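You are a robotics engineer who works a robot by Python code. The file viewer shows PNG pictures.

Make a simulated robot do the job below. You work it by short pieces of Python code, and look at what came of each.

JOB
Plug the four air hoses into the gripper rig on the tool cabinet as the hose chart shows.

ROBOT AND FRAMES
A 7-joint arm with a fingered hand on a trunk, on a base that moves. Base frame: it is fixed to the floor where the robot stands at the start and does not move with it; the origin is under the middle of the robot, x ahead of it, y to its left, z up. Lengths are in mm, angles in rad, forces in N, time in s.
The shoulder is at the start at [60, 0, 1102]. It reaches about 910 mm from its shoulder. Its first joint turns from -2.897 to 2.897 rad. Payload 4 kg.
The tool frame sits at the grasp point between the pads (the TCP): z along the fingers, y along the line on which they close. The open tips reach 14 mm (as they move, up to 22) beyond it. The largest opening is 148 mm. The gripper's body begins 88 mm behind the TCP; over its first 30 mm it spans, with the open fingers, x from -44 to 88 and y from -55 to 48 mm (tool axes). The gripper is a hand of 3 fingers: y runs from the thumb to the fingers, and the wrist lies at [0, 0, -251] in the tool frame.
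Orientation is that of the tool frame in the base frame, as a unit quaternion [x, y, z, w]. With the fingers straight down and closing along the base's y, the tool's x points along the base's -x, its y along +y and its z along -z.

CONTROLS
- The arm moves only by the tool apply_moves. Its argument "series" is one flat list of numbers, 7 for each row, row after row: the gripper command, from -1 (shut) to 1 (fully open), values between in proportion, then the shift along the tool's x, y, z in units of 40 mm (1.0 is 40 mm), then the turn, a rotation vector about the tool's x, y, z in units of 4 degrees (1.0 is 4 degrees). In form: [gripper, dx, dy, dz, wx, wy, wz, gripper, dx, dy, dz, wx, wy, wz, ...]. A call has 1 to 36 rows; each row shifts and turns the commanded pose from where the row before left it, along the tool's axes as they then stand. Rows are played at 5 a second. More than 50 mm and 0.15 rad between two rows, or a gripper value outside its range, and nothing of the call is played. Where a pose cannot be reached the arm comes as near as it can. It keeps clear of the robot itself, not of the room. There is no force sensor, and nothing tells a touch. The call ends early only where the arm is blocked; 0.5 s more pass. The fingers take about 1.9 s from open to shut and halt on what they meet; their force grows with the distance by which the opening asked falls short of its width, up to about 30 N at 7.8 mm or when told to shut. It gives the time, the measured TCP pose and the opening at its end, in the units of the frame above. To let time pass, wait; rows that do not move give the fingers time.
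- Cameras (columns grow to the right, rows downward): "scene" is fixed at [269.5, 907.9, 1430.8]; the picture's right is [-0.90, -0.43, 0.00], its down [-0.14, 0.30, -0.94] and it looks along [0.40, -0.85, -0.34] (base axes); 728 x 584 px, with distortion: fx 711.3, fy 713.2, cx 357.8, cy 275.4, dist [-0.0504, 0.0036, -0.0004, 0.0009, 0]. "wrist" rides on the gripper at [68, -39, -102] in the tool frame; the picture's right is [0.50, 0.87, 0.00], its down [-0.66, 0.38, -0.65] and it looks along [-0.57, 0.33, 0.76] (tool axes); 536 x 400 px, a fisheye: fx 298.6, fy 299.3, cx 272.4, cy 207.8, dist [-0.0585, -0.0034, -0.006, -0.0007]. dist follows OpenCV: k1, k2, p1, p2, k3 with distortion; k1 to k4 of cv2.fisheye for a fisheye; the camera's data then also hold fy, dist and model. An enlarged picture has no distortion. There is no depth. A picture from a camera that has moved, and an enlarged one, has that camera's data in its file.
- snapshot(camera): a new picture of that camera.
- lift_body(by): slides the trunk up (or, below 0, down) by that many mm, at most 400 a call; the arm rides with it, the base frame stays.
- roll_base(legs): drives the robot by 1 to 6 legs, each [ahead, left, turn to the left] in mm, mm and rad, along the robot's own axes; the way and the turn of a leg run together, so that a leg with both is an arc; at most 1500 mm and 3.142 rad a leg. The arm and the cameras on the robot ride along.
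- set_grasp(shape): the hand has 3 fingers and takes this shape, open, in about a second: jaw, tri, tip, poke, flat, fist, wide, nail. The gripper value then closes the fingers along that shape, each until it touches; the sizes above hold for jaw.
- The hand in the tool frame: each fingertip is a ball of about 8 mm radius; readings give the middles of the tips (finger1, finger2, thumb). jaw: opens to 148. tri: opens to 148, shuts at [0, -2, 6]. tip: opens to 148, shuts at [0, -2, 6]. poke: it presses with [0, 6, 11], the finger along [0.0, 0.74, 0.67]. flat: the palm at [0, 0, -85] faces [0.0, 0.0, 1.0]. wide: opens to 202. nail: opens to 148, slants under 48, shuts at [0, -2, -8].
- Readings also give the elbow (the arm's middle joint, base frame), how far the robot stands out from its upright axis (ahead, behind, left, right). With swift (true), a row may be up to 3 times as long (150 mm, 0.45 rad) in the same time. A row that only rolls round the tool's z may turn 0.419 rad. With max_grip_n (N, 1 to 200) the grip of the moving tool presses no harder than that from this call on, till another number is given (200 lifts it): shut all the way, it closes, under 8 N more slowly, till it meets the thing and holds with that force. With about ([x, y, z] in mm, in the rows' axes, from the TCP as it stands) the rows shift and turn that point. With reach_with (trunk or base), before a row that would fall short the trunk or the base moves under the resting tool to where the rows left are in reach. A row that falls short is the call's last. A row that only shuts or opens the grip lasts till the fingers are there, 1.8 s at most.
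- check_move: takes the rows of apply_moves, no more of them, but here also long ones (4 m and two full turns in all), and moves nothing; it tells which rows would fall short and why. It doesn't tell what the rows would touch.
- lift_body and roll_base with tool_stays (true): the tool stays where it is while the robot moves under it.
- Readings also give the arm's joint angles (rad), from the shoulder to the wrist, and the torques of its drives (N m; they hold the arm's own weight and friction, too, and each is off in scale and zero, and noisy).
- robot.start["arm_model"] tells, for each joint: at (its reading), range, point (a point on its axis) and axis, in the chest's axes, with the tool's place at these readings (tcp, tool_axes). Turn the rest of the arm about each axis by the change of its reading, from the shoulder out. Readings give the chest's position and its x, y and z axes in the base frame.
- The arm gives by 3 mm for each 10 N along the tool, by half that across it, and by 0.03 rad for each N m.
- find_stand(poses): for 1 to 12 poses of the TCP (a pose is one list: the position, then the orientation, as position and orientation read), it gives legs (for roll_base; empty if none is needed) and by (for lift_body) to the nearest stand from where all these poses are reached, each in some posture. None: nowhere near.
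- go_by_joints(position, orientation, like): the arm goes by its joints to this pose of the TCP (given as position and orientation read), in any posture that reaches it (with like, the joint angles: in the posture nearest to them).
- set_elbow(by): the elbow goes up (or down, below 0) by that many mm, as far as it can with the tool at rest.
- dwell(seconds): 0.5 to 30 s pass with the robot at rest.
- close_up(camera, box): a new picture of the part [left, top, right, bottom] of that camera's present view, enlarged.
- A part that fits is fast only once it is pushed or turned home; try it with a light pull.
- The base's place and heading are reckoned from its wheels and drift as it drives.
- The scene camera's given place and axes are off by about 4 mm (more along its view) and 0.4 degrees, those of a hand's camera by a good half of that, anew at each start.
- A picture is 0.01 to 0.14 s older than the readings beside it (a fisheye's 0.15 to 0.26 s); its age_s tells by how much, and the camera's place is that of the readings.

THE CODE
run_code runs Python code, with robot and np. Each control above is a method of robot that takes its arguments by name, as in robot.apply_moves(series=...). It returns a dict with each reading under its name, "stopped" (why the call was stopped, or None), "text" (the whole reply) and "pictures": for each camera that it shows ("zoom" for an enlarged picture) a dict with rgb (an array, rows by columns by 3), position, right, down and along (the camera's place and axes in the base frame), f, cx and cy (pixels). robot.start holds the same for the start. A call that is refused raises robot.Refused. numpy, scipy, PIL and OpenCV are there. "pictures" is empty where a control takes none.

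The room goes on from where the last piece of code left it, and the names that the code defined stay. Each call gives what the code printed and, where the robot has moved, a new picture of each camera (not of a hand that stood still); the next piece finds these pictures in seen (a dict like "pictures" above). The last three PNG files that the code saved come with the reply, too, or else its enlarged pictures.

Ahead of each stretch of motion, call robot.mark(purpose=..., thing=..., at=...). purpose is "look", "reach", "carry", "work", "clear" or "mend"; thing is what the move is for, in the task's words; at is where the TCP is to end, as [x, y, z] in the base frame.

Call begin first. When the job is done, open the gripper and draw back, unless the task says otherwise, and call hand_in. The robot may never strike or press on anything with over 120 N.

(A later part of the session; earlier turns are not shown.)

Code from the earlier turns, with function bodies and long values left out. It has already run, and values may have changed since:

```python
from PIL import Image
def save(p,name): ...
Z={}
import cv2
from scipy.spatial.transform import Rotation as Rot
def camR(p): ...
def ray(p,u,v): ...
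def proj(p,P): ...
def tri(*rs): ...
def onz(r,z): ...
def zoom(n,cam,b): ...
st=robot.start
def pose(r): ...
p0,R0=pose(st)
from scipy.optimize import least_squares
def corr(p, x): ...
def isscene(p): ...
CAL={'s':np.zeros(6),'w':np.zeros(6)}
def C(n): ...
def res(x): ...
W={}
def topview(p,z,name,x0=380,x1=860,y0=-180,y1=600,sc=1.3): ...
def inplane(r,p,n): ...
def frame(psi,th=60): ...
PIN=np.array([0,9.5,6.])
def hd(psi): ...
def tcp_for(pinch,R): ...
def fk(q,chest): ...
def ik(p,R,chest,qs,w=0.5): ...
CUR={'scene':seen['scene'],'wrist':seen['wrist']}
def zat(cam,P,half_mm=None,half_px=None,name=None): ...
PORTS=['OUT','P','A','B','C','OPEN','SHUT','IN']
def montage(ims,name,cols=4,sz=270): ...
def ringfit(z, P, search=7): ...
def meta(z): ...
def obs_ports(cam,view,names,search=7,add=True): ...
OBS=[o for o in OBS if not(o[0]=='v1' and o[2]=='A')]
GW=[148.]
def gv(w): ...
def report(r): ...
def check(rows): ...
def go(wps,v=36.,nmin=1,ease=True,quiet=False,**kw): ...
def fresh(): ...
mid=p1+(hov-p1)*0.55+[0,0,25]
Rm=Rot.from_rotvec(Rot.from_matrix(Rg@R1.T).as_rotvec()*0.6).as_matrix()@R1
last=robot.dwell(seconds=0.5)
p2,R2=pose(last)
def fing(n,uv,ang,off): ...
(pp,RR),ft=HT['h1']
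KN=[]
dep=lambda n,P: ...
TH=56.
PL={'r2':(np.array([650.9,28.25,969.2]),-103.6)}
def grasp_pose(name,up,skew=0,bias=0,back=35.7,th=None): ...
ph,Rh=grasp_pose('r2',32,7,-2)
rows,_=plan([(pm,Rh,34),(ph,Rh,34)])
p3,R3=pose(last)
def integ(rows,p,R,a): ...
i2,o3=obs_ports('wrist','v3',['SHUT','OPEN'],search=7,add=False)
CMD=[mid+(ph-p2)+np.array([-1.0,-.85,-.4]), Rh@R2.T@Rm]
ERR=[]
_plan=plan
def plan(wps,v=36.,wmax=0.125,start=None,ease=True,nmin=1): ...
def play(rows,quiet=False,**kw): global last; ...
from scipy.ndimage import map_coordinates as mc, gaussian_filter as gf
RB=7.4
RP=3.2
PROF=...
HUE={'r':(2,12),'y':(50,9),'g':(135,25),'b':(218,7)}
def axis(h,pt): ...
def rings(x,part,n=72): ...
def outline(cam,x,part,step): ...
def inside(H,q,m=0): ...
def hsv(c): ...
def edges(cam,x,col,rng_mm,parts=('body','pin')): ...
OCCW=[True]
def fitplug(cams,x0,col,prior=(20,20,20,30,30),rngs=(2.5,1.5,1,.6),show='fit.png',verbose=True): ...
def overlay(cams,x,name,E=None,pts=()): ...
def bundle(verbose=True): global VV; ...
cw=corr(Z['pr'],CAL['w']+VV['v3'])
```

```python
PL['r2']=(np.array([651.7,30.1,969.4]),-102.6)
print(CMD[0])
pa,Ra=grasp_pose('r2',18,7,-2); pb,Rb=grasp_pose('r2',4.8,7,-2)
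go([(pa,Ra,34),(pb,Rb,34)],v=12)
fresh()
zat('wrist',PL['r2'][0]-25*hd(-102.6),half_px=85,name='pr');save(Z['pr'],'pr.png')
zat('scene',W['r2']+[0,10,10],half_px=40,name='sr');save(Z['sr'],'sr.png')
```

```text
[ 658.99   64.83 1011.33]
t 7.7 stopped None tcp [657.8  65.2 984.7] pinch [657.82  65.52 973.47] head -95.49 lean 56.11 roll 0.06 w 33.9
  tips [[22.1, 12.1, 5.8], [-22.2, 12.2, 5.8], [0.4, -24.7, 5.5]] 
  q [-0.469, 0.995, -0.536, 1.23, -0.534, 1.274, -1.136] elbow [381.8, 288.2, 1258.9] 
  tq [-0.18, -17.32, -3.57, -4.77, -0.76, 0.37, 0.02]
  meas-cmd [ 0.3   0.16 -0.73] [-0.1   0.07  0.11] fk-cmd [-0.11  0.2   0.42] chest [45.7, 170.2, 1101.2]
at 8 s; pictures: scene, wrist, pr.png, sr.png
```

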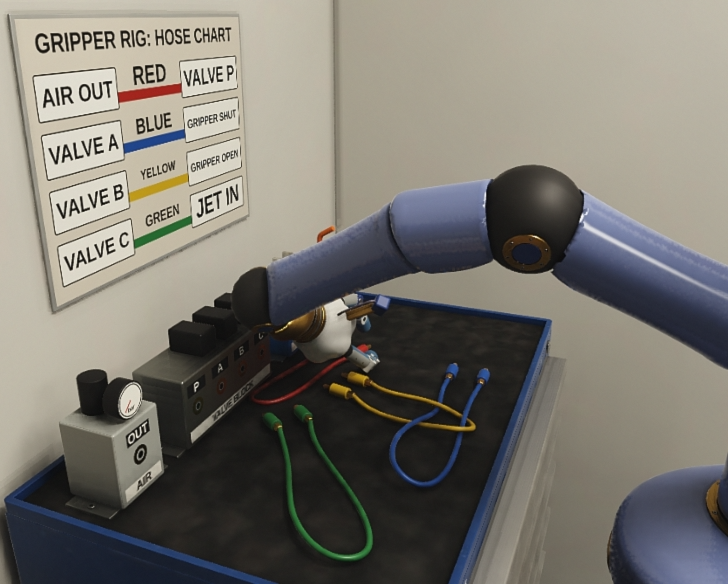

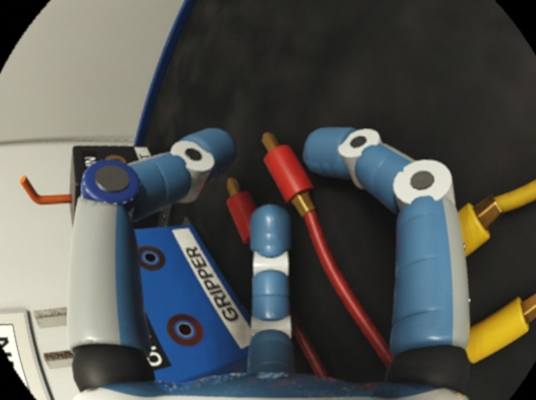

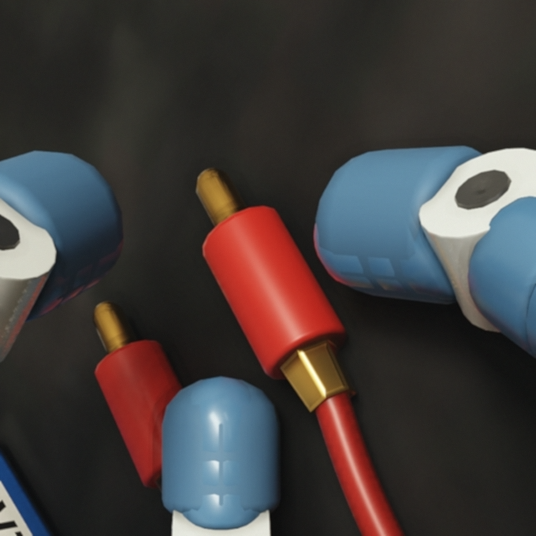

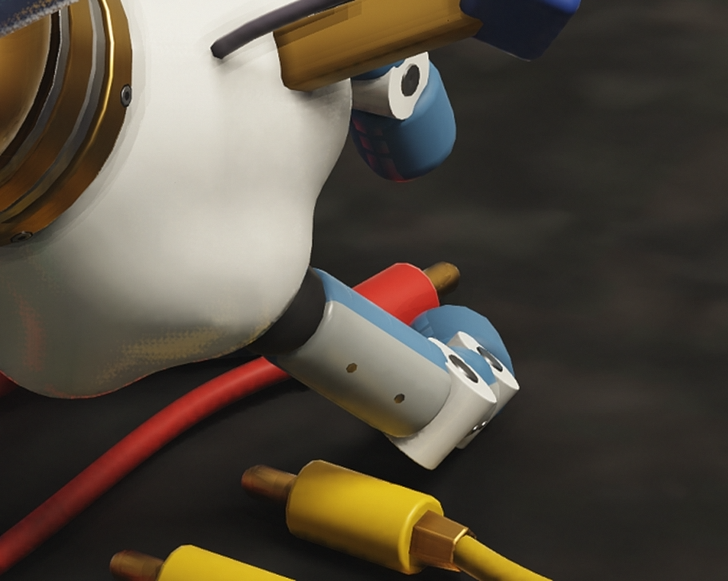

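```python
RC=np.array([[0.50,0.87,0.00],[-0.66,0.38,-0.65],[-0.57,0.33,0.76]])
RC=camR(st['pictures']['wrist'])@R0; TC=np.array([68,-39,-102.])
TC0=R0.T@(st['pictures']['wrist']['position']-p0); print(RC,TC0)
def wcam(z,p=None,R=None):
    # the wrist picture, placed by a given tool pose (default: the commanded one)
    if p is None: p,R=CMD
    q=dict(z); q['right'],q['down'],q['along']=RC@R.T; q['position']=p+R@TC; return corr(q,CAL['w'])
cw=wcam(Z['pr'])
x=fitplug([cw,C('sr')],list(PL['r2'][0])+[-102.6,0],'r')
tp=CMD[0]+np.array(last['fingertips'])@CMD[1].T; print(tp)
overlay([cw,C('sr')],x,'fit.png',pts=tp)
x1=fitplug([cw],x,'r',show=None)
```

```text
[[ 0.5   0.87  0.  ]
 [-0.66  0.38 -0.65]
 [-0.57  0.33  0.76]] [  68.7  -39.3 -102.5]
plug [ 650.15   33.69  970.78 -101.89   -1.89] sd [0.29 0.38 0.35 0.66 0.77] n [115, 48] med 0.12572029249909747
[[ 635.7    69.15  972.16]
 [ 679.79   64.88  972.07]
 [ 655.31   46.79 1002.83]]
plug [ 651.78   30.21  967.28 -102.44   -0.76] sd [0.46 0.64 0.75 0.87 1.11] n [118] med 0.03372362747637408
at 8 s; pictures: fit.png
```

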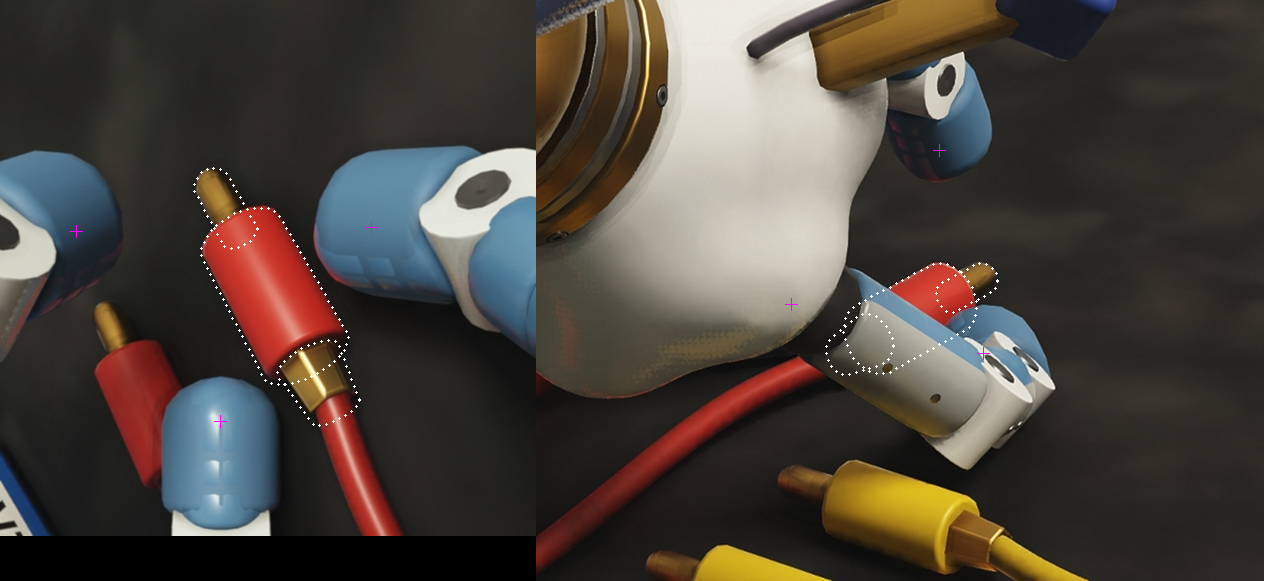

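```python
PL['r2']=(np.array([651.8,30.2,967.7]),-102.4)
pa,Ra=grasp_pose('r2',3.6,3.5,-1); pb,Rb=grasp_pose('r2',2.0)
r1_,_=plan([(pa,Ra,28),(pb,Rb,22)],v=2.5,ease=False)
rows=np.vstack([r1_,[gv(5),0,0,0,0,0,0],[gv(5),0,0,0,0,0,0]]); print(len(rows))
play(rows); fresh()
zat('wrist',PL['r2'][0]-25*hd(-102.6),half_px=85,name='pr');save(Z['pr'],'pr.png')
zat('scene',W['r2']+[0,0,10],half_px=35,name='sr');save(Z['sr'],'sr.png')
```

```text
4
t 9.3 stopped None tcp [658.7  64.5 980.6] pinch [658.78  64.83 969.37] head -102.32 lean 56.01 roll -0.05 w 20.5
  tips [[12.5, 2.2, 2.0], [-12.1, 1.2, 2.4], [0.0, -6.3, -1.1]] 
  q [-0.415, 1.075, -0.525, 1.07, -0.475, 1.412, -1.129] elbow [397.6, 279.2, 1235.3] 
  tq [0.11, -18.07, -3.6, -4.95, -0.86, 0.46, 0.0]
  meas-cmd [-0.69 -0.24 -0.33] [-0.02 -0.05  0.08] fk-cmd [-0.49  0.03  0.3 ] chest [45.7, 170.2, 1101.2]
at 9 s; pictures: scene, wrist, pr.png, sr.png
```

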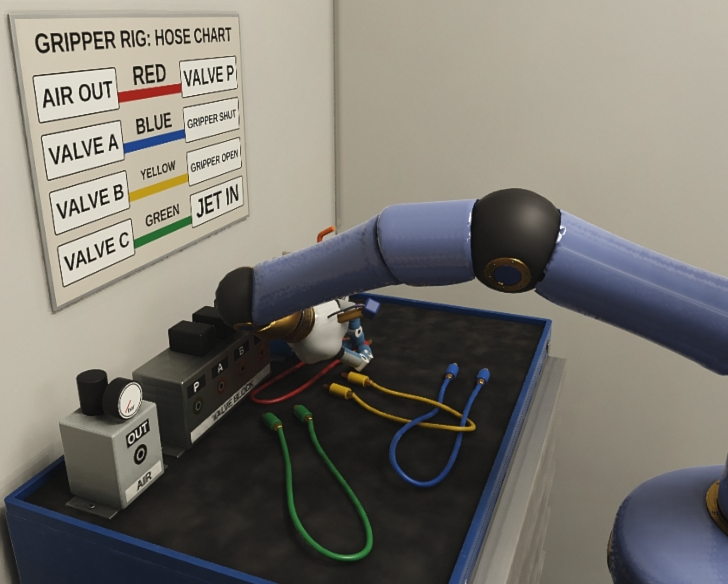

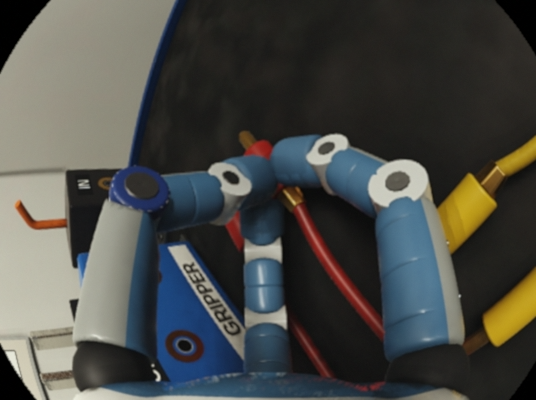

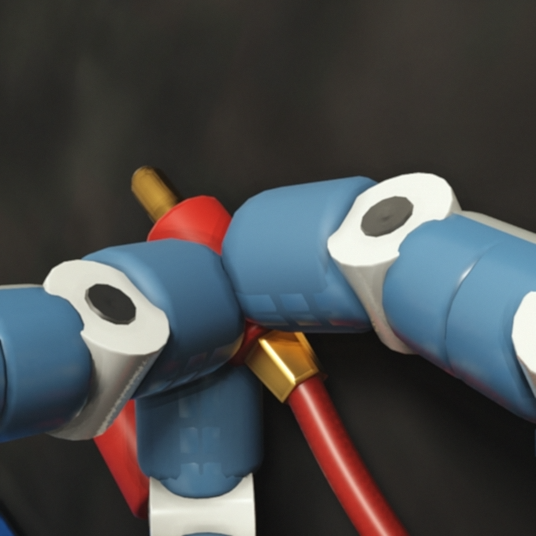

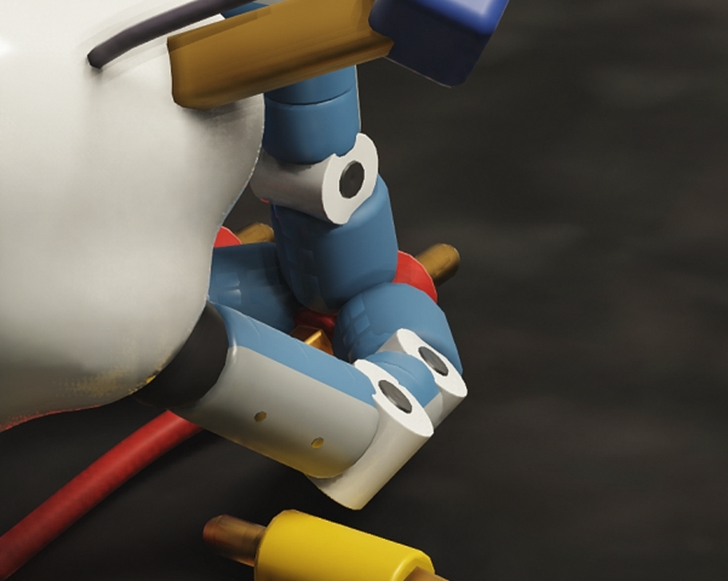

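```python
cw=wcam(Z['pr']); cs=C('sr')
tp=CMD[0]+np.array(last['fingertips'])@CMD[1].T; print(tp)
T,e=tri(ray(cw,141,174),ray(cs,453,253)); print(T,e)
N=onz(ray(cw,305,388),968);print(N)
x=fitplug([cw],list(T)+[-102.4,0],'r',show=None,rngs=(3,2,1.5,1,.6))
x2=fitplug([cs],x,'r',show=None,prior=(2,2,2,3,3))
overlay([cw,cs],x,'fit.png',pts=tp)
```

```text
[[647.09  67.   977.99]
 [670.93  60.85 978.59]
 [658.83  62.19 986.77]]
[650.58  30.16 977.89] [0.43, 0.43]
[664.9   73.78 968.  ]
plug [ 651.65   28.07  975.68 -102.79    3.52] sd [1.66 4.05 3.2  1.25 2.06] n [44] med 0.026171970710137504
plug [ 651.62   27.73  976.18 -101.7     2.87] sd [1.54 3.48 1.77 1.26 1.22] n [34] med 0.050393440146966985
at 9 s; pictures: fit.png
```

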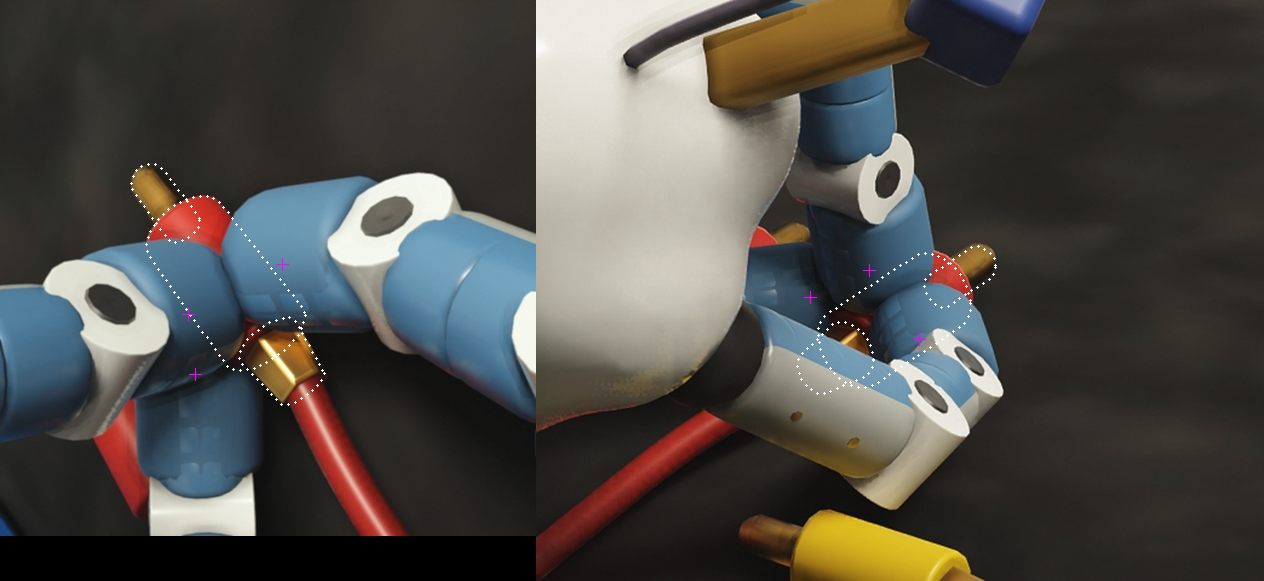

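```python
Z['pr0']=Z['pr']
last=robot.dwell(seconds=2); report(last); fresh()
zat('wrist',PL['r2'][0]-25*hd(-102.6),half_px=85,name='pr')
cw=wcam(Z['pr']); xa=fitplug([wcam(Z['pr0'])],x,'r',show=None,prior=(1,1,1,5,5)); xb=fitplug([cw],xa,'r',prior=(1,1,1,5,5))
print(proj(cw,xa[:3]),proj(cw,xb[:3]))
```

```text
t 11.3 stopped None tcp [658.6  64.4 980.6] pinch [658.68  64.73 969.37] head -102.32 lean 56.01 roll -0.05 w 20.6
  tips [[12.5, 2.2, 2.0], [-12.1, 1.2, 2.4], [0.0, -6.3, -1.1]] 
  q [-0.415, 1.075, -0.525, 1.07, -0.475, 1.412, -1.129] elbow [397.6, 279.2, 1235.3] 
  tq [-0.01, -18.02, -3.52, -4.76, -0.89, 0.51, 0.0]
plug [ 651.67   28.08  975.66 -102.71    3.45] sd [0.63 1.42 1.12 1.21 1.36] n [44] med 0.014142785848492073
plug [ 651.69   28.02  975.75 -102.74    3.6 ] sd [0.63 1.43 1.13 1.23 1.35] n [44] med 0.047637586491862394
[139.32 173.59] [138.7  173.44]
at 11 s; pictures: scene, wrist, fit.png
```

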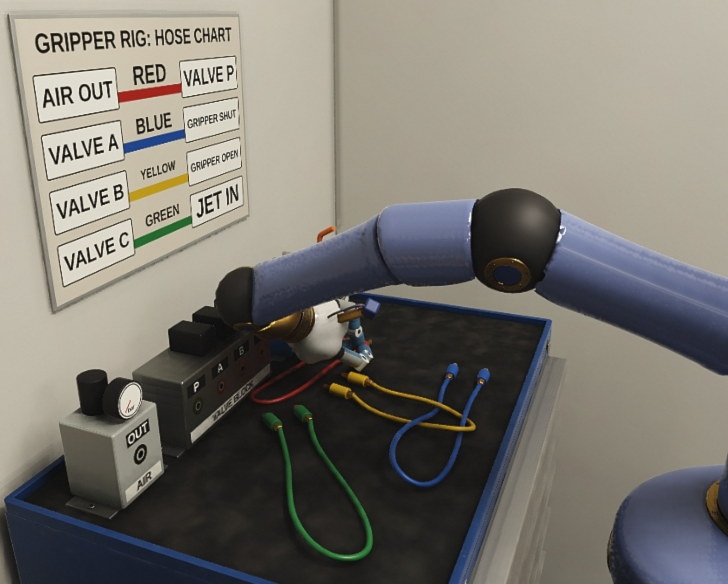

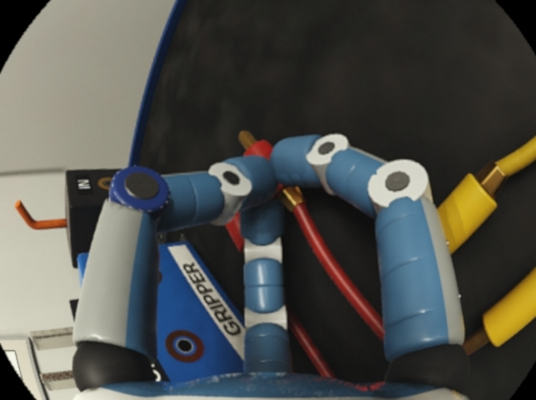

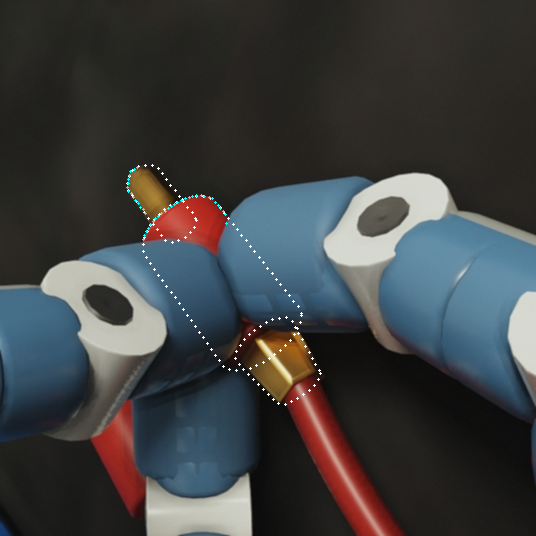

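```python
A=np.array([W[n] for n in PORTS]); HEAD=np.degrees(np.arctan(-np.polyfit(A[:,1],A[:,0],1)[0])); NF=hd(HEAD); print(HEAD)
HELD={}
def sethold(x): HELD['t']=CMD[1].T@(x[:3]-CMD[0]); HELD['a']=CMD[1].T@axis(x[3],x[4]); print('held tip',HELD['t'],'axis',HELD['a'])
def heldx():
    a=CMD[1]@HELD['a']; return np.r_[CMD[0]+CMD[1]@HELD['t'],np.degrees(np.arctan2(a[1],a[0])),np.degrees(np.arcsin(a[2]))]
def plugR(h,pt=0):
    # tool rotation that points the held plug along heading h and pitch pt, with the finger line level
    a=HELD['a']; l=np.array([-1.,0,0]); l=l-a*(l@a); l/=np.linalg.norm(l)
    aw=axis(h,pt); lw=hd(h+90); return np.column_stack([aw,lw,np.cross(aw,lw)])@np.column_stack([a,l,np.cross(a,l)]).T
def tipat(T,h,pt=0,w=None):
    R=plugR(h,pt); return (np.array(T,float)-R@HELD['t'],R,GW[0] if w is None else w)
def pinchat(P,h,th=None,w=None):
    R=frame(h,th or TH); return (tcp_for(P,R),R,GW[0] if w is None else w)
sethold(xb)
fin=tipat(W['OUT']-14*NF,HEAD)
wps=[pinchat([657,68,1005],-102),pinchat([645,130,1065],-85),pinchat([635,270,1080],-45),pinchat([648,400,1045],-8),fin]
rows,path=plan(wps,v=32); print(len(rows)); check(rows)
robot.mark(purpose='carry',thing='red hose plug to AIR OUT',at=[float(v) for v in fin[0]])
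play(rows)
```

```text
3.0710446478491016
held tip [ -0.36 -16.69  34.  ] axis [ 0.01 -0.61  0.79]
18
every row is in reach
fingertips at the last pose, as now bent (base frame): [[675.0, 429.0, 1017.0], [673.0, 453.0, 1017.0], [676.0, 441.0, 1025.0]]
t 15.6 stopped None tcp [ 673.   440.3 1018.2] pinch [ 671.92  440.25 1007.02] head 3.55 lean 52.23 roll -0.06 w 5.5
  tips [[8.7, 4.1, 6.2], [-8.6, 5.2, 5.9], [0.2, -10.6, 6.2]] 
  q [-0.993, 0.562, -0.494, 1.85, -1.576, 0.215, -1.045] elbow [233.7, 332.5, 1368.6] 
  tq [-0.33, -13.5, -2.42, -5.62, -0.23, 0.49, 0.05]
  meas-cmd [-0.94 -0.09 -1.21] [0.05 0.17 0.14] fk-cmd [-0.69 -0.52  0.2 ] chest [45.6, 170.3, 1101.2]
at 16 s; pictures: scene, wrist
```

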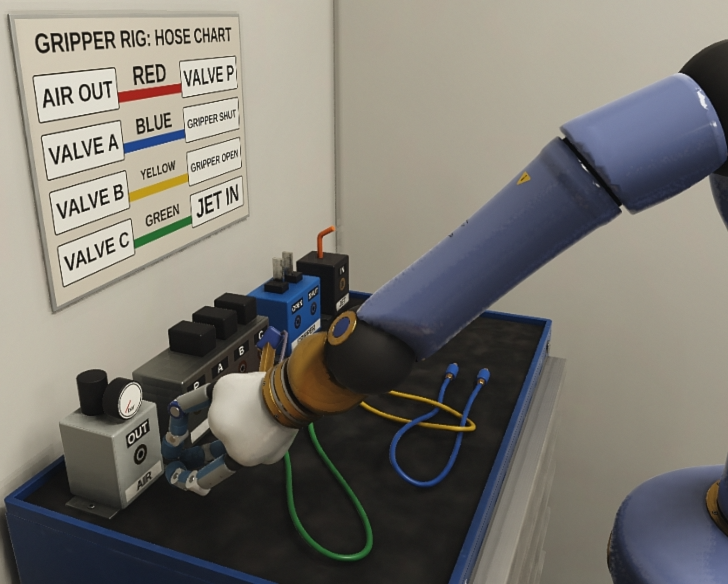

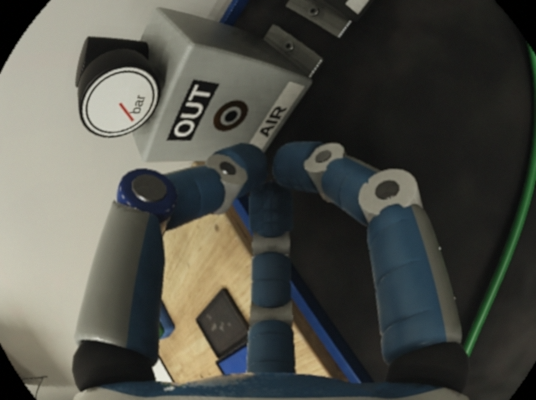

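```python
fresh()
i2,o4=obs_ports('wrist','v4',['OUT'],search=7,add=False); montage(i2,'m2.png')
zoom('a','scene',[150,290,420,500]); zoom('b','scene',[140,400,260,500])
```

```text
OUT [292.27 286.71] [ 5.  -5.2] 4.28 10.7
at 16 s; pictures: m2.png, a.png, b.png
```

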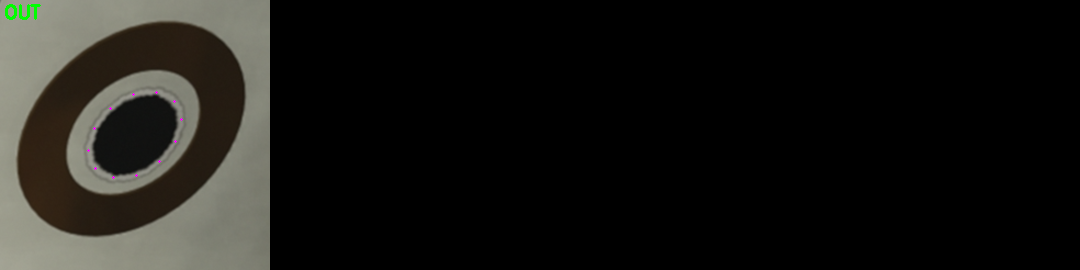

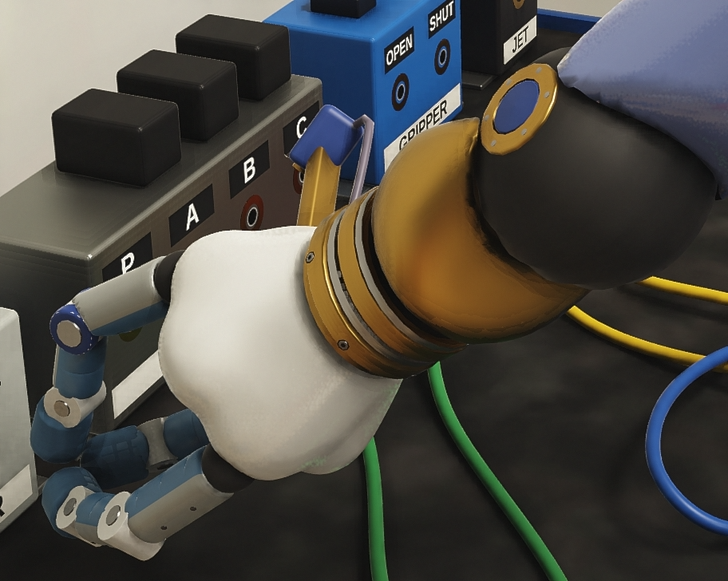

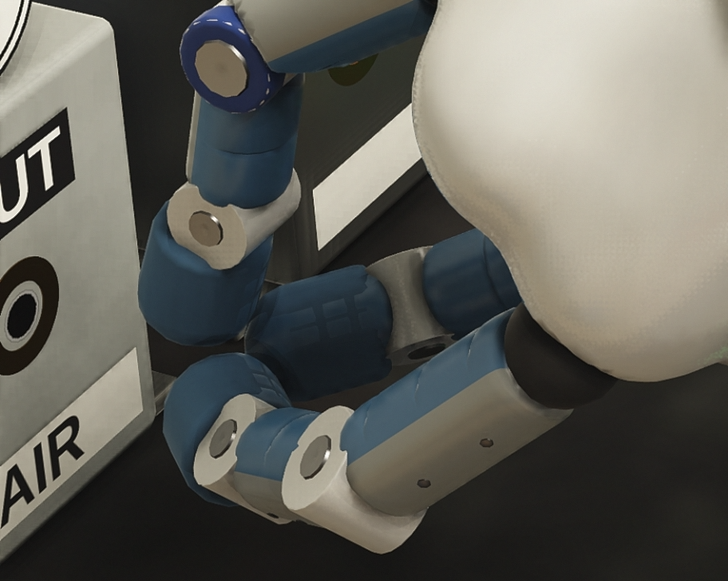

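```python
OBS.extend(o4)
fin=pinchat([625,150,1125],-70,w=34)
robot.mark(purpose='mend',thing='red hose plug',at=[float(v) for v in fin[0]])
rows,path=plan([pinchat([645,390,1050],-10,w=20),fin],v=38); check(rows); play(rows)
fresh(); zoom('a','scene',[220,300,440,460])
```

```text
every row is in reach
fingertips at the last pose, as now bent (base frame): [[617.0, 145.0, 1130.0], [634.0, 151.0, 1130.0], [628.0, 140.0, 1142.0]]
t 18.5 stopped None tcp [ 622.7  150.1 1138.2] pinch [ 622.55  150.44 1126.97] head -69.86 lean 55.82 roll 0.11 w 34.4
  tips [[21.3, 11.7, 5.1], [-21.0, 11.9, 5.8], [0.0, -25.1, 6.1]] 
  q [-0.812, 0.49, -0.597, 1.611, -0.78, 1.168, -1.304] elbow [247.6, 290.4, 1382.8] 
  tq [-0.82, -12.45, -2.36, -5.55, -0.85, 0.2, 0.04]
  meas-cmd [-2.42  0.42  1.97] [0.13 0.17 0.14] fk-cmd [-2.81  0.89  2.29] chest [45.4, 170.0, 1101.0]
at 18 s; pictures: scene, wrist, a.png
```

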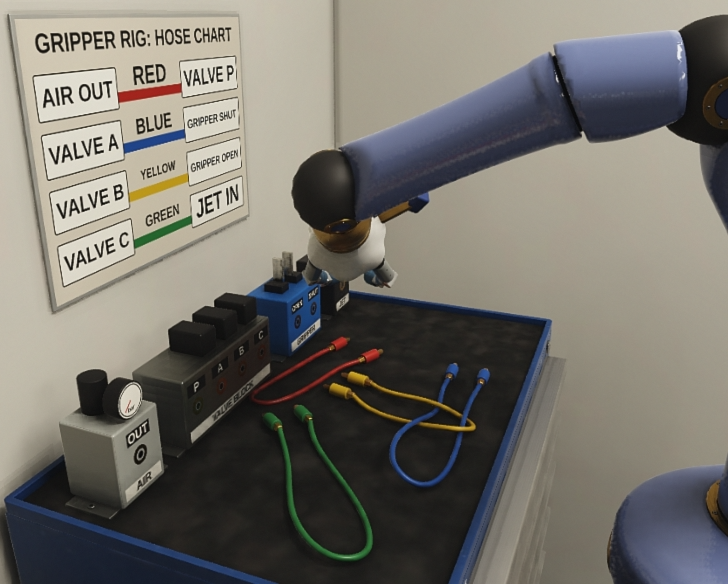

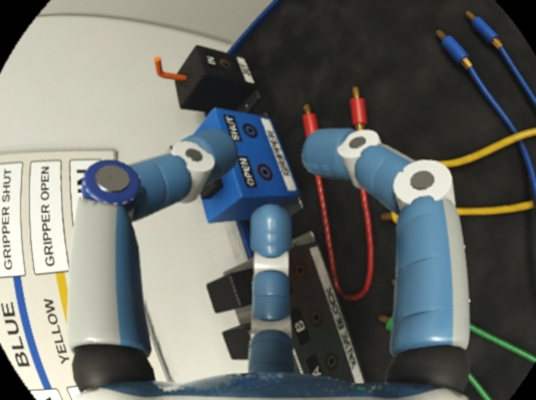

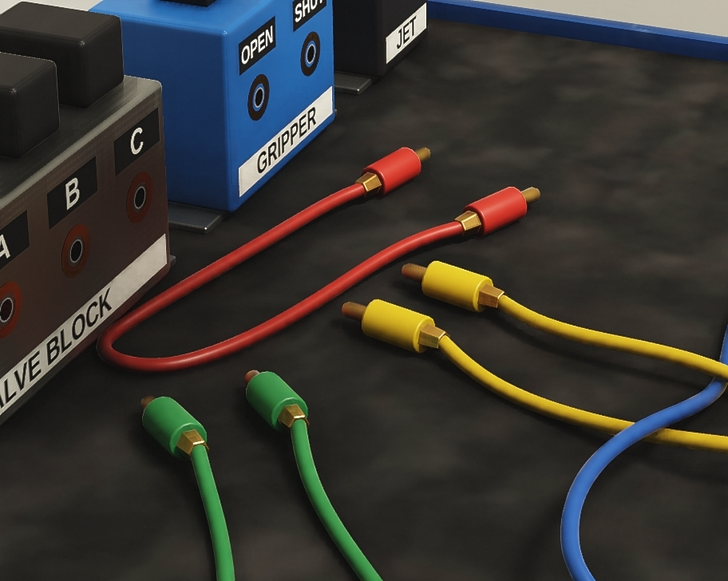

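```python
last=robot.dwell(seconds=0.5); report(last); print(pose(last)[0]-CMD[0]); fresh()
i2,o5=obs_ports('wrist','v5',['IN','SHUT','OPEN','C','B','A'],search=5,add=True); montage(i2,'m2.png')
s=bundle()
r2g=onz(ray(C('a'),537,192),969); print(r2g,onz(ray(C('a'),462,224),969))
zat('wrist',r2g+[6,20,0],half_px=35,name='pr'); zat('scene',r2g+[6,20,0],half_px=30,name='sr')
x=fitplug([corr(Z['pr'],CAL['w']+VV['v5']),C('sr')],list(r2g)+[-108,0],'r')
```

```text
t 19.0 stopped None tcp [ 622.9  150.  1137.9] pinch [ 622.76  150.31 1126.67] head -69.7 lean 55.98 roll 0.09 w 34.4
  tips [[21.3, 11.7, 5.1], [-21.0, 11.9, 5.8], [0.0, -25.1, 6.1]] 
  q [-0.812, 0.49, -0.599, 1.613, -0.782, 1.166, -1.304] elbow [247.6, 290.4, 1382.8] 
  tq [-0.14, -12.21, -2.29, -5.71, -0.83, 0.28, 0.01]
[-2.22  0.32  1.67]
IN [285.37 302.14] [-5.4 -3.9] 4.24 9.8
SHUT [267.84 280.69] [-6.9 -3.6] 4.28 11.1
OPEN [259.64 269.17] [-7.4 -3.1] 4.28 10.9
C [252.1  250.55] [-6.8 -1.7] 4.26 7.4
B [243.82 238.05] [-6.4 -2. ] 4.26 8.2
A [236.86 232.52] [-5.6 -1.9] 4.26 7.6
cost 5.9 120 S [-0.08  0.42  0.3   2.11  5.74  0.66] W [-0.1   0.03  0.09  0.01  1.43  2.07] sdW [0.13 0.13 0.14 1.17 1.04 1.06]
OUT [ 725.42  443.32 1011.98] [0.99 1.06 1.47]
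P [ 730.97  338.74 1011.96] [0.86 1.   1.39]
A [ 733.72  288.83 1011.97] [0.82 0.99 1.36]
B [ 736.39  238.91 1011.96] [0.81 0.98 1.33]
C [ 739.04  189.01 1011.93] [0.82 0.98 1.31]
OPEN [ 744.71   81.13 1011.96] [0.92 0.97 1.29]
SHUT [ 747.57   27.2  1012.01] [1.   0.98 1.29]
IN [ 753.57  -85.81 1011.97] [1.21 1.09 1.3 ]
{'v1': [0.12, -0.04, 0.02, 0.04, -0.63, -0.15], 'v2': [-0.06, -0.02, -0.02, -0.01, 0.57, -0.24], 'v3': [-0.03, 0.01, 0.01, -0.28, 0.38, 0.43], 'v4': [0.0, -0.02, -0.0, -0.31, -0.01, -0.05], 'v5': [-0.05, 0.08, 0.01, 0.57, -0.12, 0.28]}
[629.69  36.58 969.  ] [646.94  79.12 969.  ]
plug [ 629.25   37.63  969.33 -109.73   -0.92] sd [0.27 0.19 0.31 0.63 0.68] n [109, 81] med 0.07179947755787672
at 19 s; pictures: scene, wrist, m2.png, fit.png
```

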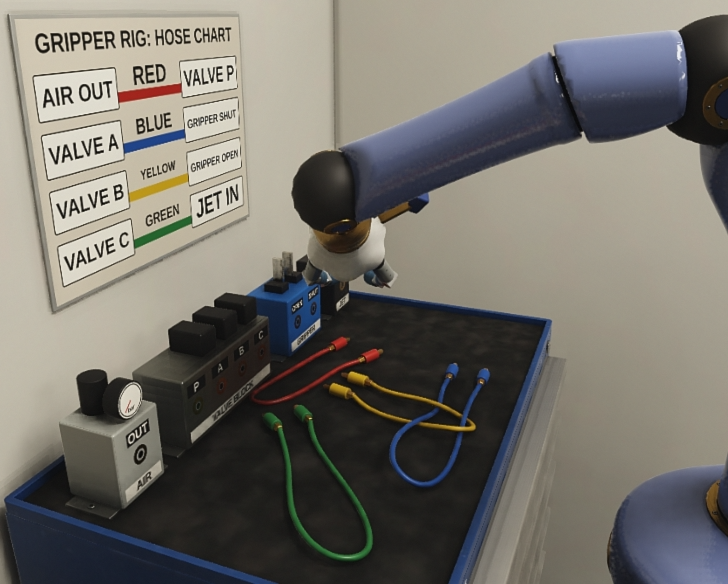

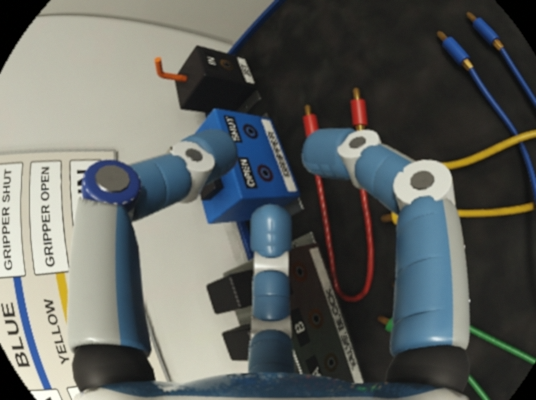

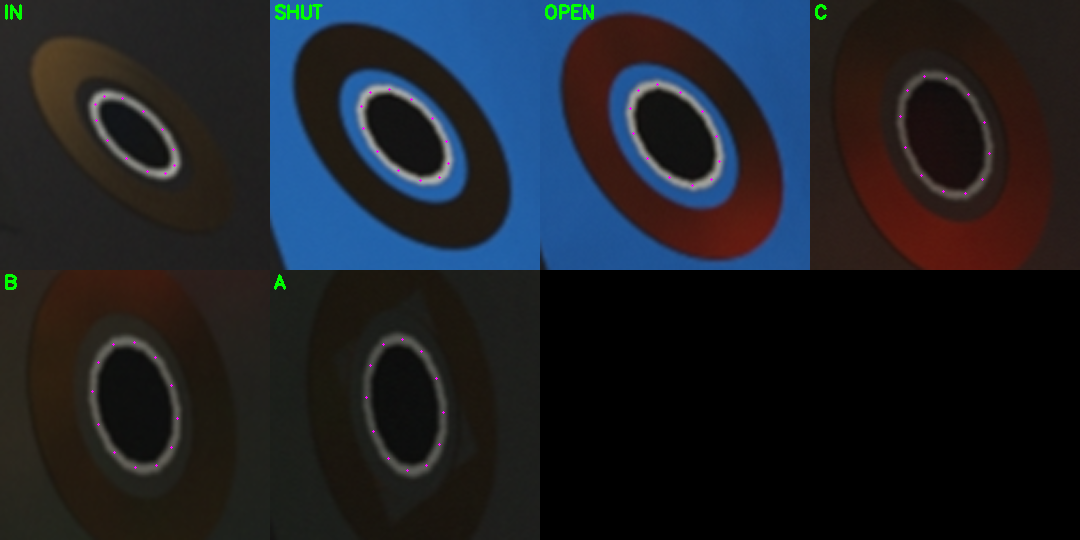

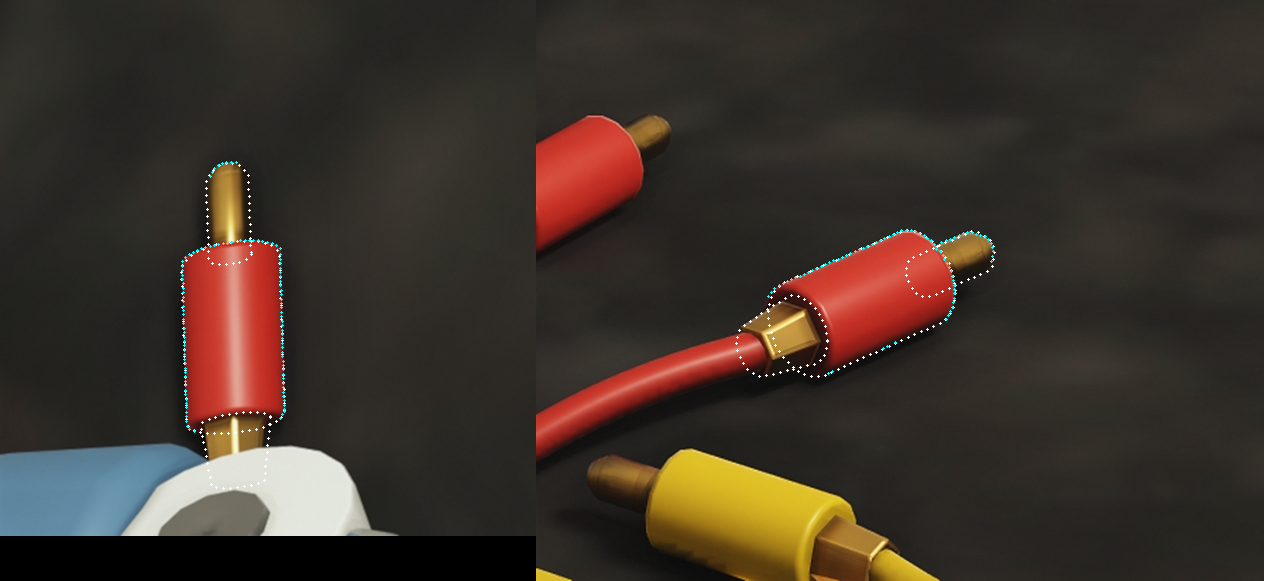

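```python
PL['r2']=(x[:3].copy(),x[3])
RZ=Rot.from_euler('z',-120,degrees=True).as_matrix()
print('finger1 in hand frame',RZ@np.array([.866,.5,0]),'thumb',RZ@np.array([0,-1,0]))
def to3a(w): return (w[0],w[1]@RZ,w[2])
def longrows(wps):
    p,R=CMD; rows=[]
    for P,Rn,w in wps:
        rows.append([gv(w)]+list(R.T@(P-p)/40)+list(Rot.from_matrix(R.T@Rn).as_rotvec()/np.radians(4))); p,R=P,Rn
    return rows
pg,Rg=grasp_pose('r2',40); pg2,_=grasp_pose('r2',1)
seq=[to3a(w) for w in [(pg,Rg,34),(pg2,Rg,34),pinchat([645,130,1065],-85),pinchat([635,270,1080],-45),pinchat([648,400,1045],-8),pinchat(W['OUT']-25*NF,3)]]
check(longrows(seq[:2])); check(longrows(seq))
ch=np.array([46,171,1102.])
jobs=[('r2',[641,71,970],-110),('OUT',W['OUT']-20*hd(3),3),('r1',[695,70,970],-80),('P',W['P']-20*hd(3),3),('y1',W['y1'],-10),('b1',W['b1'],-86),('A',W['A']-20*hd(3),3),('b2',W['b2'],-86),('SHUT',W['SHUT']-20*hd(3),3),('g1',W['g1'],-35),('IN',W['IN']-20*hd(3),3)]
for nm,qs in [('unflipped',[-0.3,1.0,-0.2,1.1,-0.8,1.4,-2.8]),('flipped',[-0.45,1.0,-0.5,1.1,2.6,-1.4,0])]:
    print(nm); q=np.array(qs); pp=None
    for n,P,h in jobs:
        R=frame(h,TH);p=tcp_for(P,R); R=R@RZ
        if pp is None: pp,RR=p,R
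        rv=Rot.from_matrix(R@RR.T).as_rotvec()
        for s_ in np.linspace(0,1,8)[1:]:
            q,e=ik(pp+(p-pp)*s_,Rot.from_rotvec(rv*s_).as_matrix()@RR,ch,q)
        pp,RR=p,R
        print(n,q,round(e,1),fk(q,ch)[2][3].round())
```

```text
finger1 in hand frame [ 0. -1.  0.] thumb [-0.87  0.5   0.  ]
every row is in reach
fingertips at the last pose, as now bent (base frame): [[635.0, 54.0, 1000.0], [622.0, 80.0, 969.0], [662.0, 66.0, 969.0]]
would fall short: row 4, 5, 6 (row 4: joint 7 at its end (1 is at the shoulder); short by 88.0 mm and 0.436 rad; another posture of the arm reaches the last pose; with reach_with the robot looks for a place from which the rows are in reach)
fingertips at the last pose, as now bent (base frame): [[718.0, 443.0, 1041.0], [700.0, 421.0, 1011.0], [697.0, 464.0, 1010.0]]
unflipped
r2 [-0.18  1.05 -0.05  1.01 -0.78  1.65 -3.  ] 0.0 [ 411.  224. 1239.]
OUT [-0.83  0.6  -0.32  1.77 -1.77  0.31 -3.  ] 0.0 [ 262.  324. 1360.]
r1 [ 0.24  1.01  0.73  1.34 -1.56  1.6  -3.  ] 0.2 [ 403.  125. 1257.]
P [-0.26  0.48  0.14  1.95 -2.23  0.4  -2.83] 0.0 [ 287.  224. 1383.]
y1 [ 0.22  0.38  0.22  2.37 -2.83  0.6  -2.33] 0.0 [ 261.  145. 1402.]
b1 [-0.06  0.53  0.21  2.05 -1.17  1.24 -2.67] 0.0 [ 307.  191. 1374.]
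A [ 0.07  0.48  0.4   2.   -2.36  0.42 -2.85] 0.0 [ 292.  172. 1385.]
b2 [-0.01  0.46  0.28  2.21 -1.19  1.24 -2.58] 0.0 [ 287.  183. 1388.]
SHUT [ 1.02  0.7   0.87  1.89 -2.86  0.14 -2.98] 0.0 [ 252.  -14. 1345.]
g1 [ 0.16  0.71  0.79  2.   -1.81  1.23 -2.89] 0.0 [ 346.  160. 1341.]
IN [ 1.04  0.75  0.74  1.63 -2.86 -0.11 -3.  ] 17.8 [ 253.  -33. 1329.]
flipped
r2 [-0.37  1.09 -0.47  1.01  2.68 -1.55 -0.01] 0.0 [ 404.  270. 1228.]
OUT [-0.87  0.61 -0.37  1.77  1.37 -0.29  0.16] 0.0 [ 258.  330. 1359.]
r1 [-0.4   0.91 -0.36  1.34  2.34 -1.09 -0.07] 0.0 [ 375.  272. 1281.]
P [-0.46  0.48 -0.11  1.95  0.8  -0.32  0.5 ] 0.0 [ 276.  251. 1384.]
y1 [ 0.01  0.37 -0.01  2.37  0.23 -0.58  0.94] 0.0 [ 261.  169. 1403.]
b1 [-0.26  0.53 -0.03  2.05  2.05 -1.15  0.43] 0.0 [ 300.  221. 1375.]
A [-0.08  0.46  0.22  2.    0.7  -0.37  0.43] 0.0 [ 286.  193. 1388.]
b2 [-0.17  0.45  0.09  2.21  2.   -1.17  0.53] 0.0 [ 281.  205. 1390.]
SHUT [ 0.95  0.65  0.76  1.89 -0.17 -0.14  0.67] 0.0 [ 257.    4. 1355.]
g1 [-0.11  0.6   0.44  2.    1.44 -1.03  0.3 ] 0.0 [ 319.  210. 1362.]
IN [ 1.18  0.86  0.92  1.65 -0.05  0.08  0.28] 0.0 [ 235.  -68. 1305.]
at 19 s; pictures: scene, wrist
```

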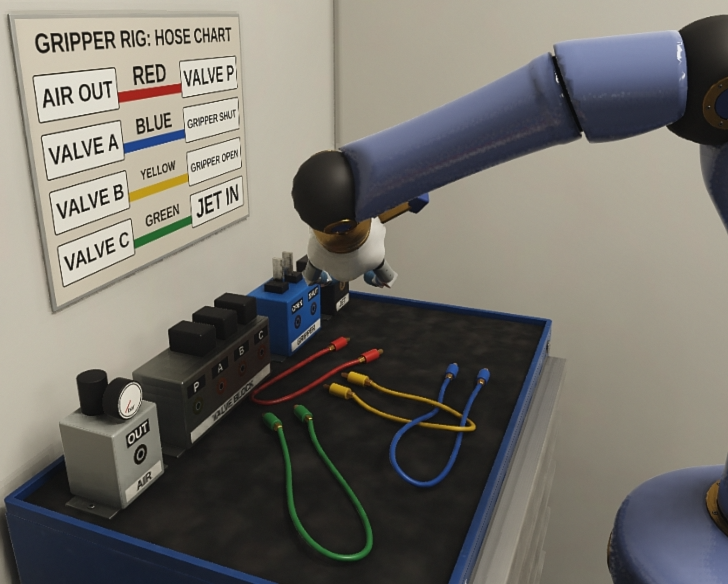

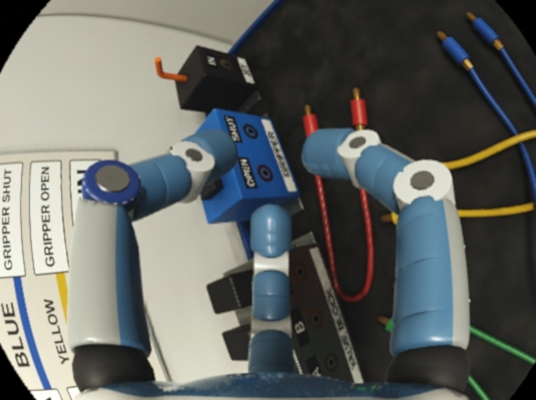

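```python
TH=54.
pgr,Rgr=grasp_pose('r2',0.5)
robot.mark(purpose='mend',thing='red hose plug',at=[float(v) for v in pgr])
pa,Ra=grasp_pose('r2',55,6,-4); pb,Rb=grasp_pose('r2',22); pc,_=grasp_pose('r2',4.5)
r1_,_=plan([(pa,Ra,33),(pb,Rb,33),(pc,Rb,33)],v=26); check(r1_); play(r1_)
last=robot.dwell(seconds=0.5); report(last); print(pose(last)[0]-CMD[0]); fresh()
zat('wrist',PL['r2'][0]-25*hd(-110),half_px=85,name='pr'); zat('scene',PL['r2'][0]-35*hd(-110)+[0,0,8],half_px=40,name='sr')
cw=wcam(Z['pr']); x=fitplug([cw],list(PL['r2'][0])+[PL['r2'][1],0],'r',show=None); x2=fitplug([C('pr')],x,'r',show=None)
tp=CMD[0]+np.array(last['fingertips'])@CMD[1].T; print(tp)
overlay([cw,C('sr')],x,'fit.png',pts=tp)
```

```text
every row is in reach
fingertips at the last pose, as now bent (base frame): [[622.0, 81.0, 973.0], [661.0, 66.0, 973.0], [634.0, 52.0, 1003.0]]
t 21.2 stopped None tcp [640.1  69.7 985.6] pinch [640.3   70.4  974.39] head -109.78 lean 54.01 roll 0.26 w 34.4
  tips [[21.3, 11.7, 5.1], [-21.0, 11.9, 5.8], [0.0, -25.1, 6.1]] 
  q [-0.403, 1.079, -0.548, 1.028, -0.38, 1.515, -1.107] elbow [400.7, 273.8, 1231.8] 
  tq [-0.44, -18.33, -3.23, -4.8, -0.78, 0.4, 0.02]
  meas-cmd [-0.96 -0.85  0.56] [ 0.08  0.25 -0.05] fk-cmd [-1.41  0.13  0.81] chest [45.7, 170.1, 1101.0]
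t 21.7 stopped None tcp [640.   69.5 985.7] pinch [640.2   70.2  974.49] head -109.78 lean 54.01 roll 0.26 w 34.4
  tips [[21.3, 11.7, 5.1], [-21.0, 11.9, 5.8], [0.0, -25.1, 6.1]] 
  q [-0.403, 1.077, -0.548, 1.031, -0.38, 1.511, -1.107] elbow [400.7, 276.2, 1234.2] 
  tq [-0.21, -18.31, -3.45, -4.73, -0.77, 0.47, 0.02]
[-1.06 -1.05  0.66]
plug [ 630.34   38.79  968.6  -110.21   -0.71] sd [0.37 0.68 0.76 0.86 1.18] n [119] med 0.048089800454496734
plug [ 628.71   38.24  970.73 -110.27   -0.72] sd [0.36 0.68 0.76 0.85 1.17] n [119] med 0.04568143475279891
[[ 621.94   80.33  972.58]
 [ 661.6    65.63  972.  ]
 [ 634.41   52.02 1001.76]]
at 22 s; pictures: scene, wrist, fit.png
```

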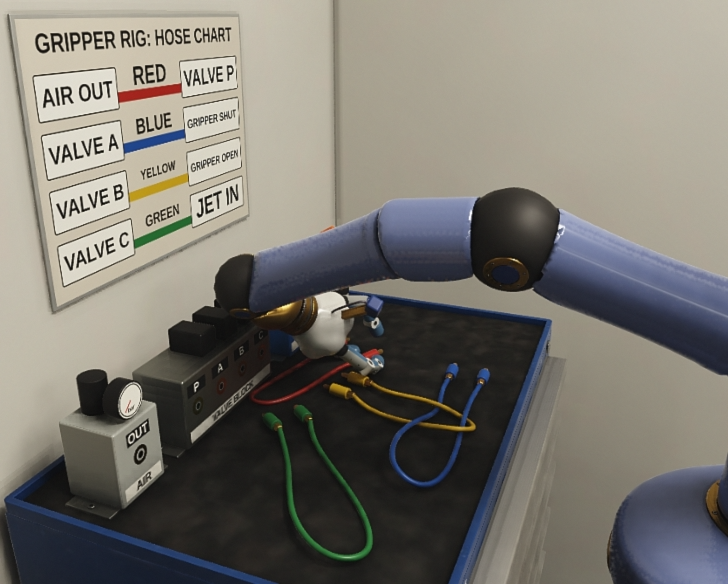

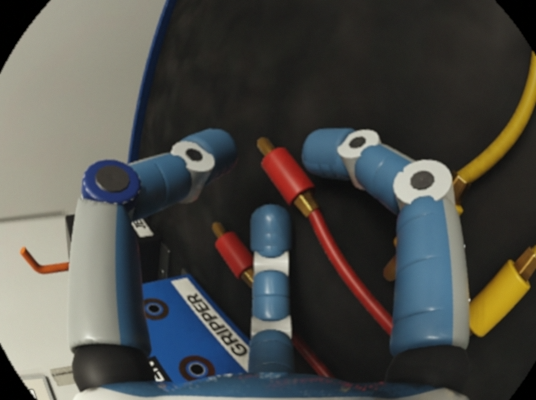

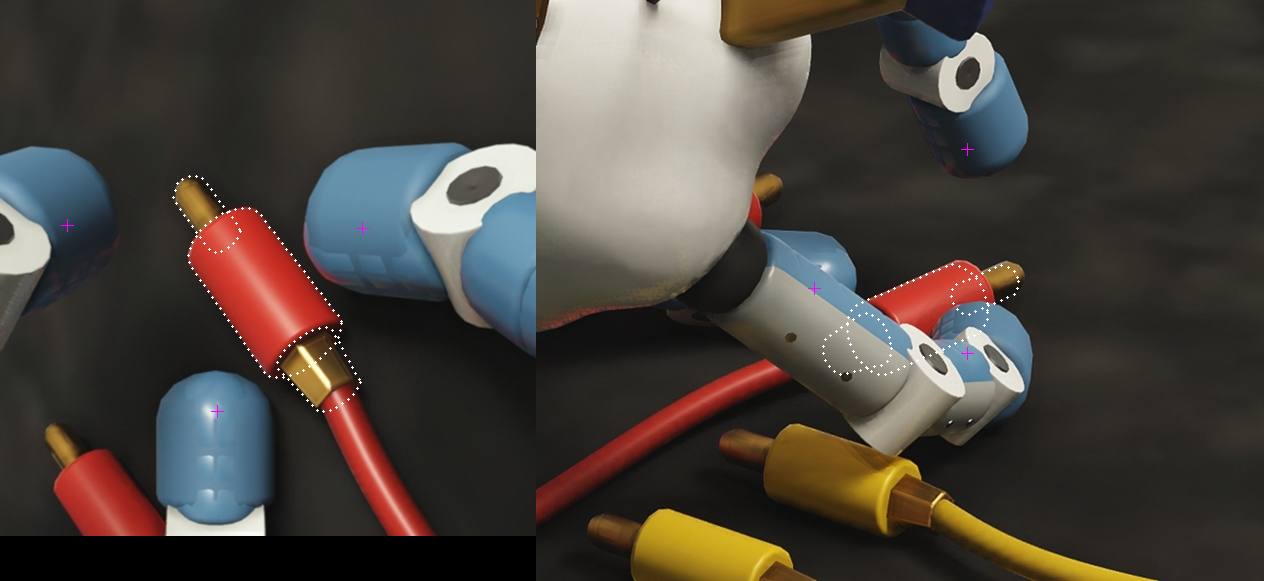

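```python
PL['r2']=(np.array([630.3,38.8,968.9]),-110.2)
def hand(t): 
    t=np.array(t,float)-PIN; th=np.radians(TH); return np.column_stack([-t[:,1]*np.cos(th)+t[:,2]*np.sin(th),-t[:,0],-t[:,1]*np.sin(th)-t[:,2]*np.cos(th)]).round(1).tolist()
pb,Rb=grasp_pose('r2',0.0,back=35.2); pa,_=grasp_pose('r2',2.0,back=35.2)
r1_,_=plan([(pa,Rb,27),(pb,Rb,22)],v=2.5,ease=False)
play(np.vstack([r1_,[gv(18.5),0,0,0,0,0,0]])); print(hand(last['fingertips'])); fresh()
zat('wrist',PL['r2'][0]-25*hd(-110),half_px=85,name='pr'); zat('scene',PL['r2'][0]-35*hd(-110)+[0,0,8],half_px=40,name='sr')
cw=wcam(Z['pr']); x=fitplug([cw],list(PL['r2'][0])+[PL['r2'][1],0],'r',show=None)
tp=CMD[0]+np.array(last['fingertips'])@CMD[1].T; print(tp)
overlay([cw,C('sr')],x,'fit.png',pts=tp)
```

```text
t 23.4 stopped None tcp [641.3  70.6 981.2] pinch [641.49  71.29 969.99] head -110.2 lean 54.07 roll 0.3 w 22.9
  tips [[12.4, 2.9, 2.5], [-11.5, 0.7, 1.3], [0.0, -5.5, -1.5]] 
  q [-0.398, 1.093, -0.545, 1.012, -0.375, 1.52, -1.1] elbow [403.5, 274.3, 1231.3] 
  tq [0.12, -18.26, -3.74, -4.67, -0.89, 0.55, 0.01]
  meas-cmd [-0.9  -0.55  1.09] [0.04 0.31 0.  ] fk-cmd [-1.05  0.32  1.18] chest [45.7, 170.2, 1101.0]
[[1.0, -12.4, 7.4], [1.4, 11.5, 9.9], [2.7, -0.0, 16.5]]
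plug [633.97  30.21 965.62 -97.78  -9.99] sd [1.31 4.43 3.98 4.93 8.29] n [19] med 0.06939658400306031
[[630.46  75.13 976.3 ]
 [652.77  66.58 978.78]
 [641.51  69.25 985.44]]
at 23 s; pictures: scene, wrist, fit.png
```

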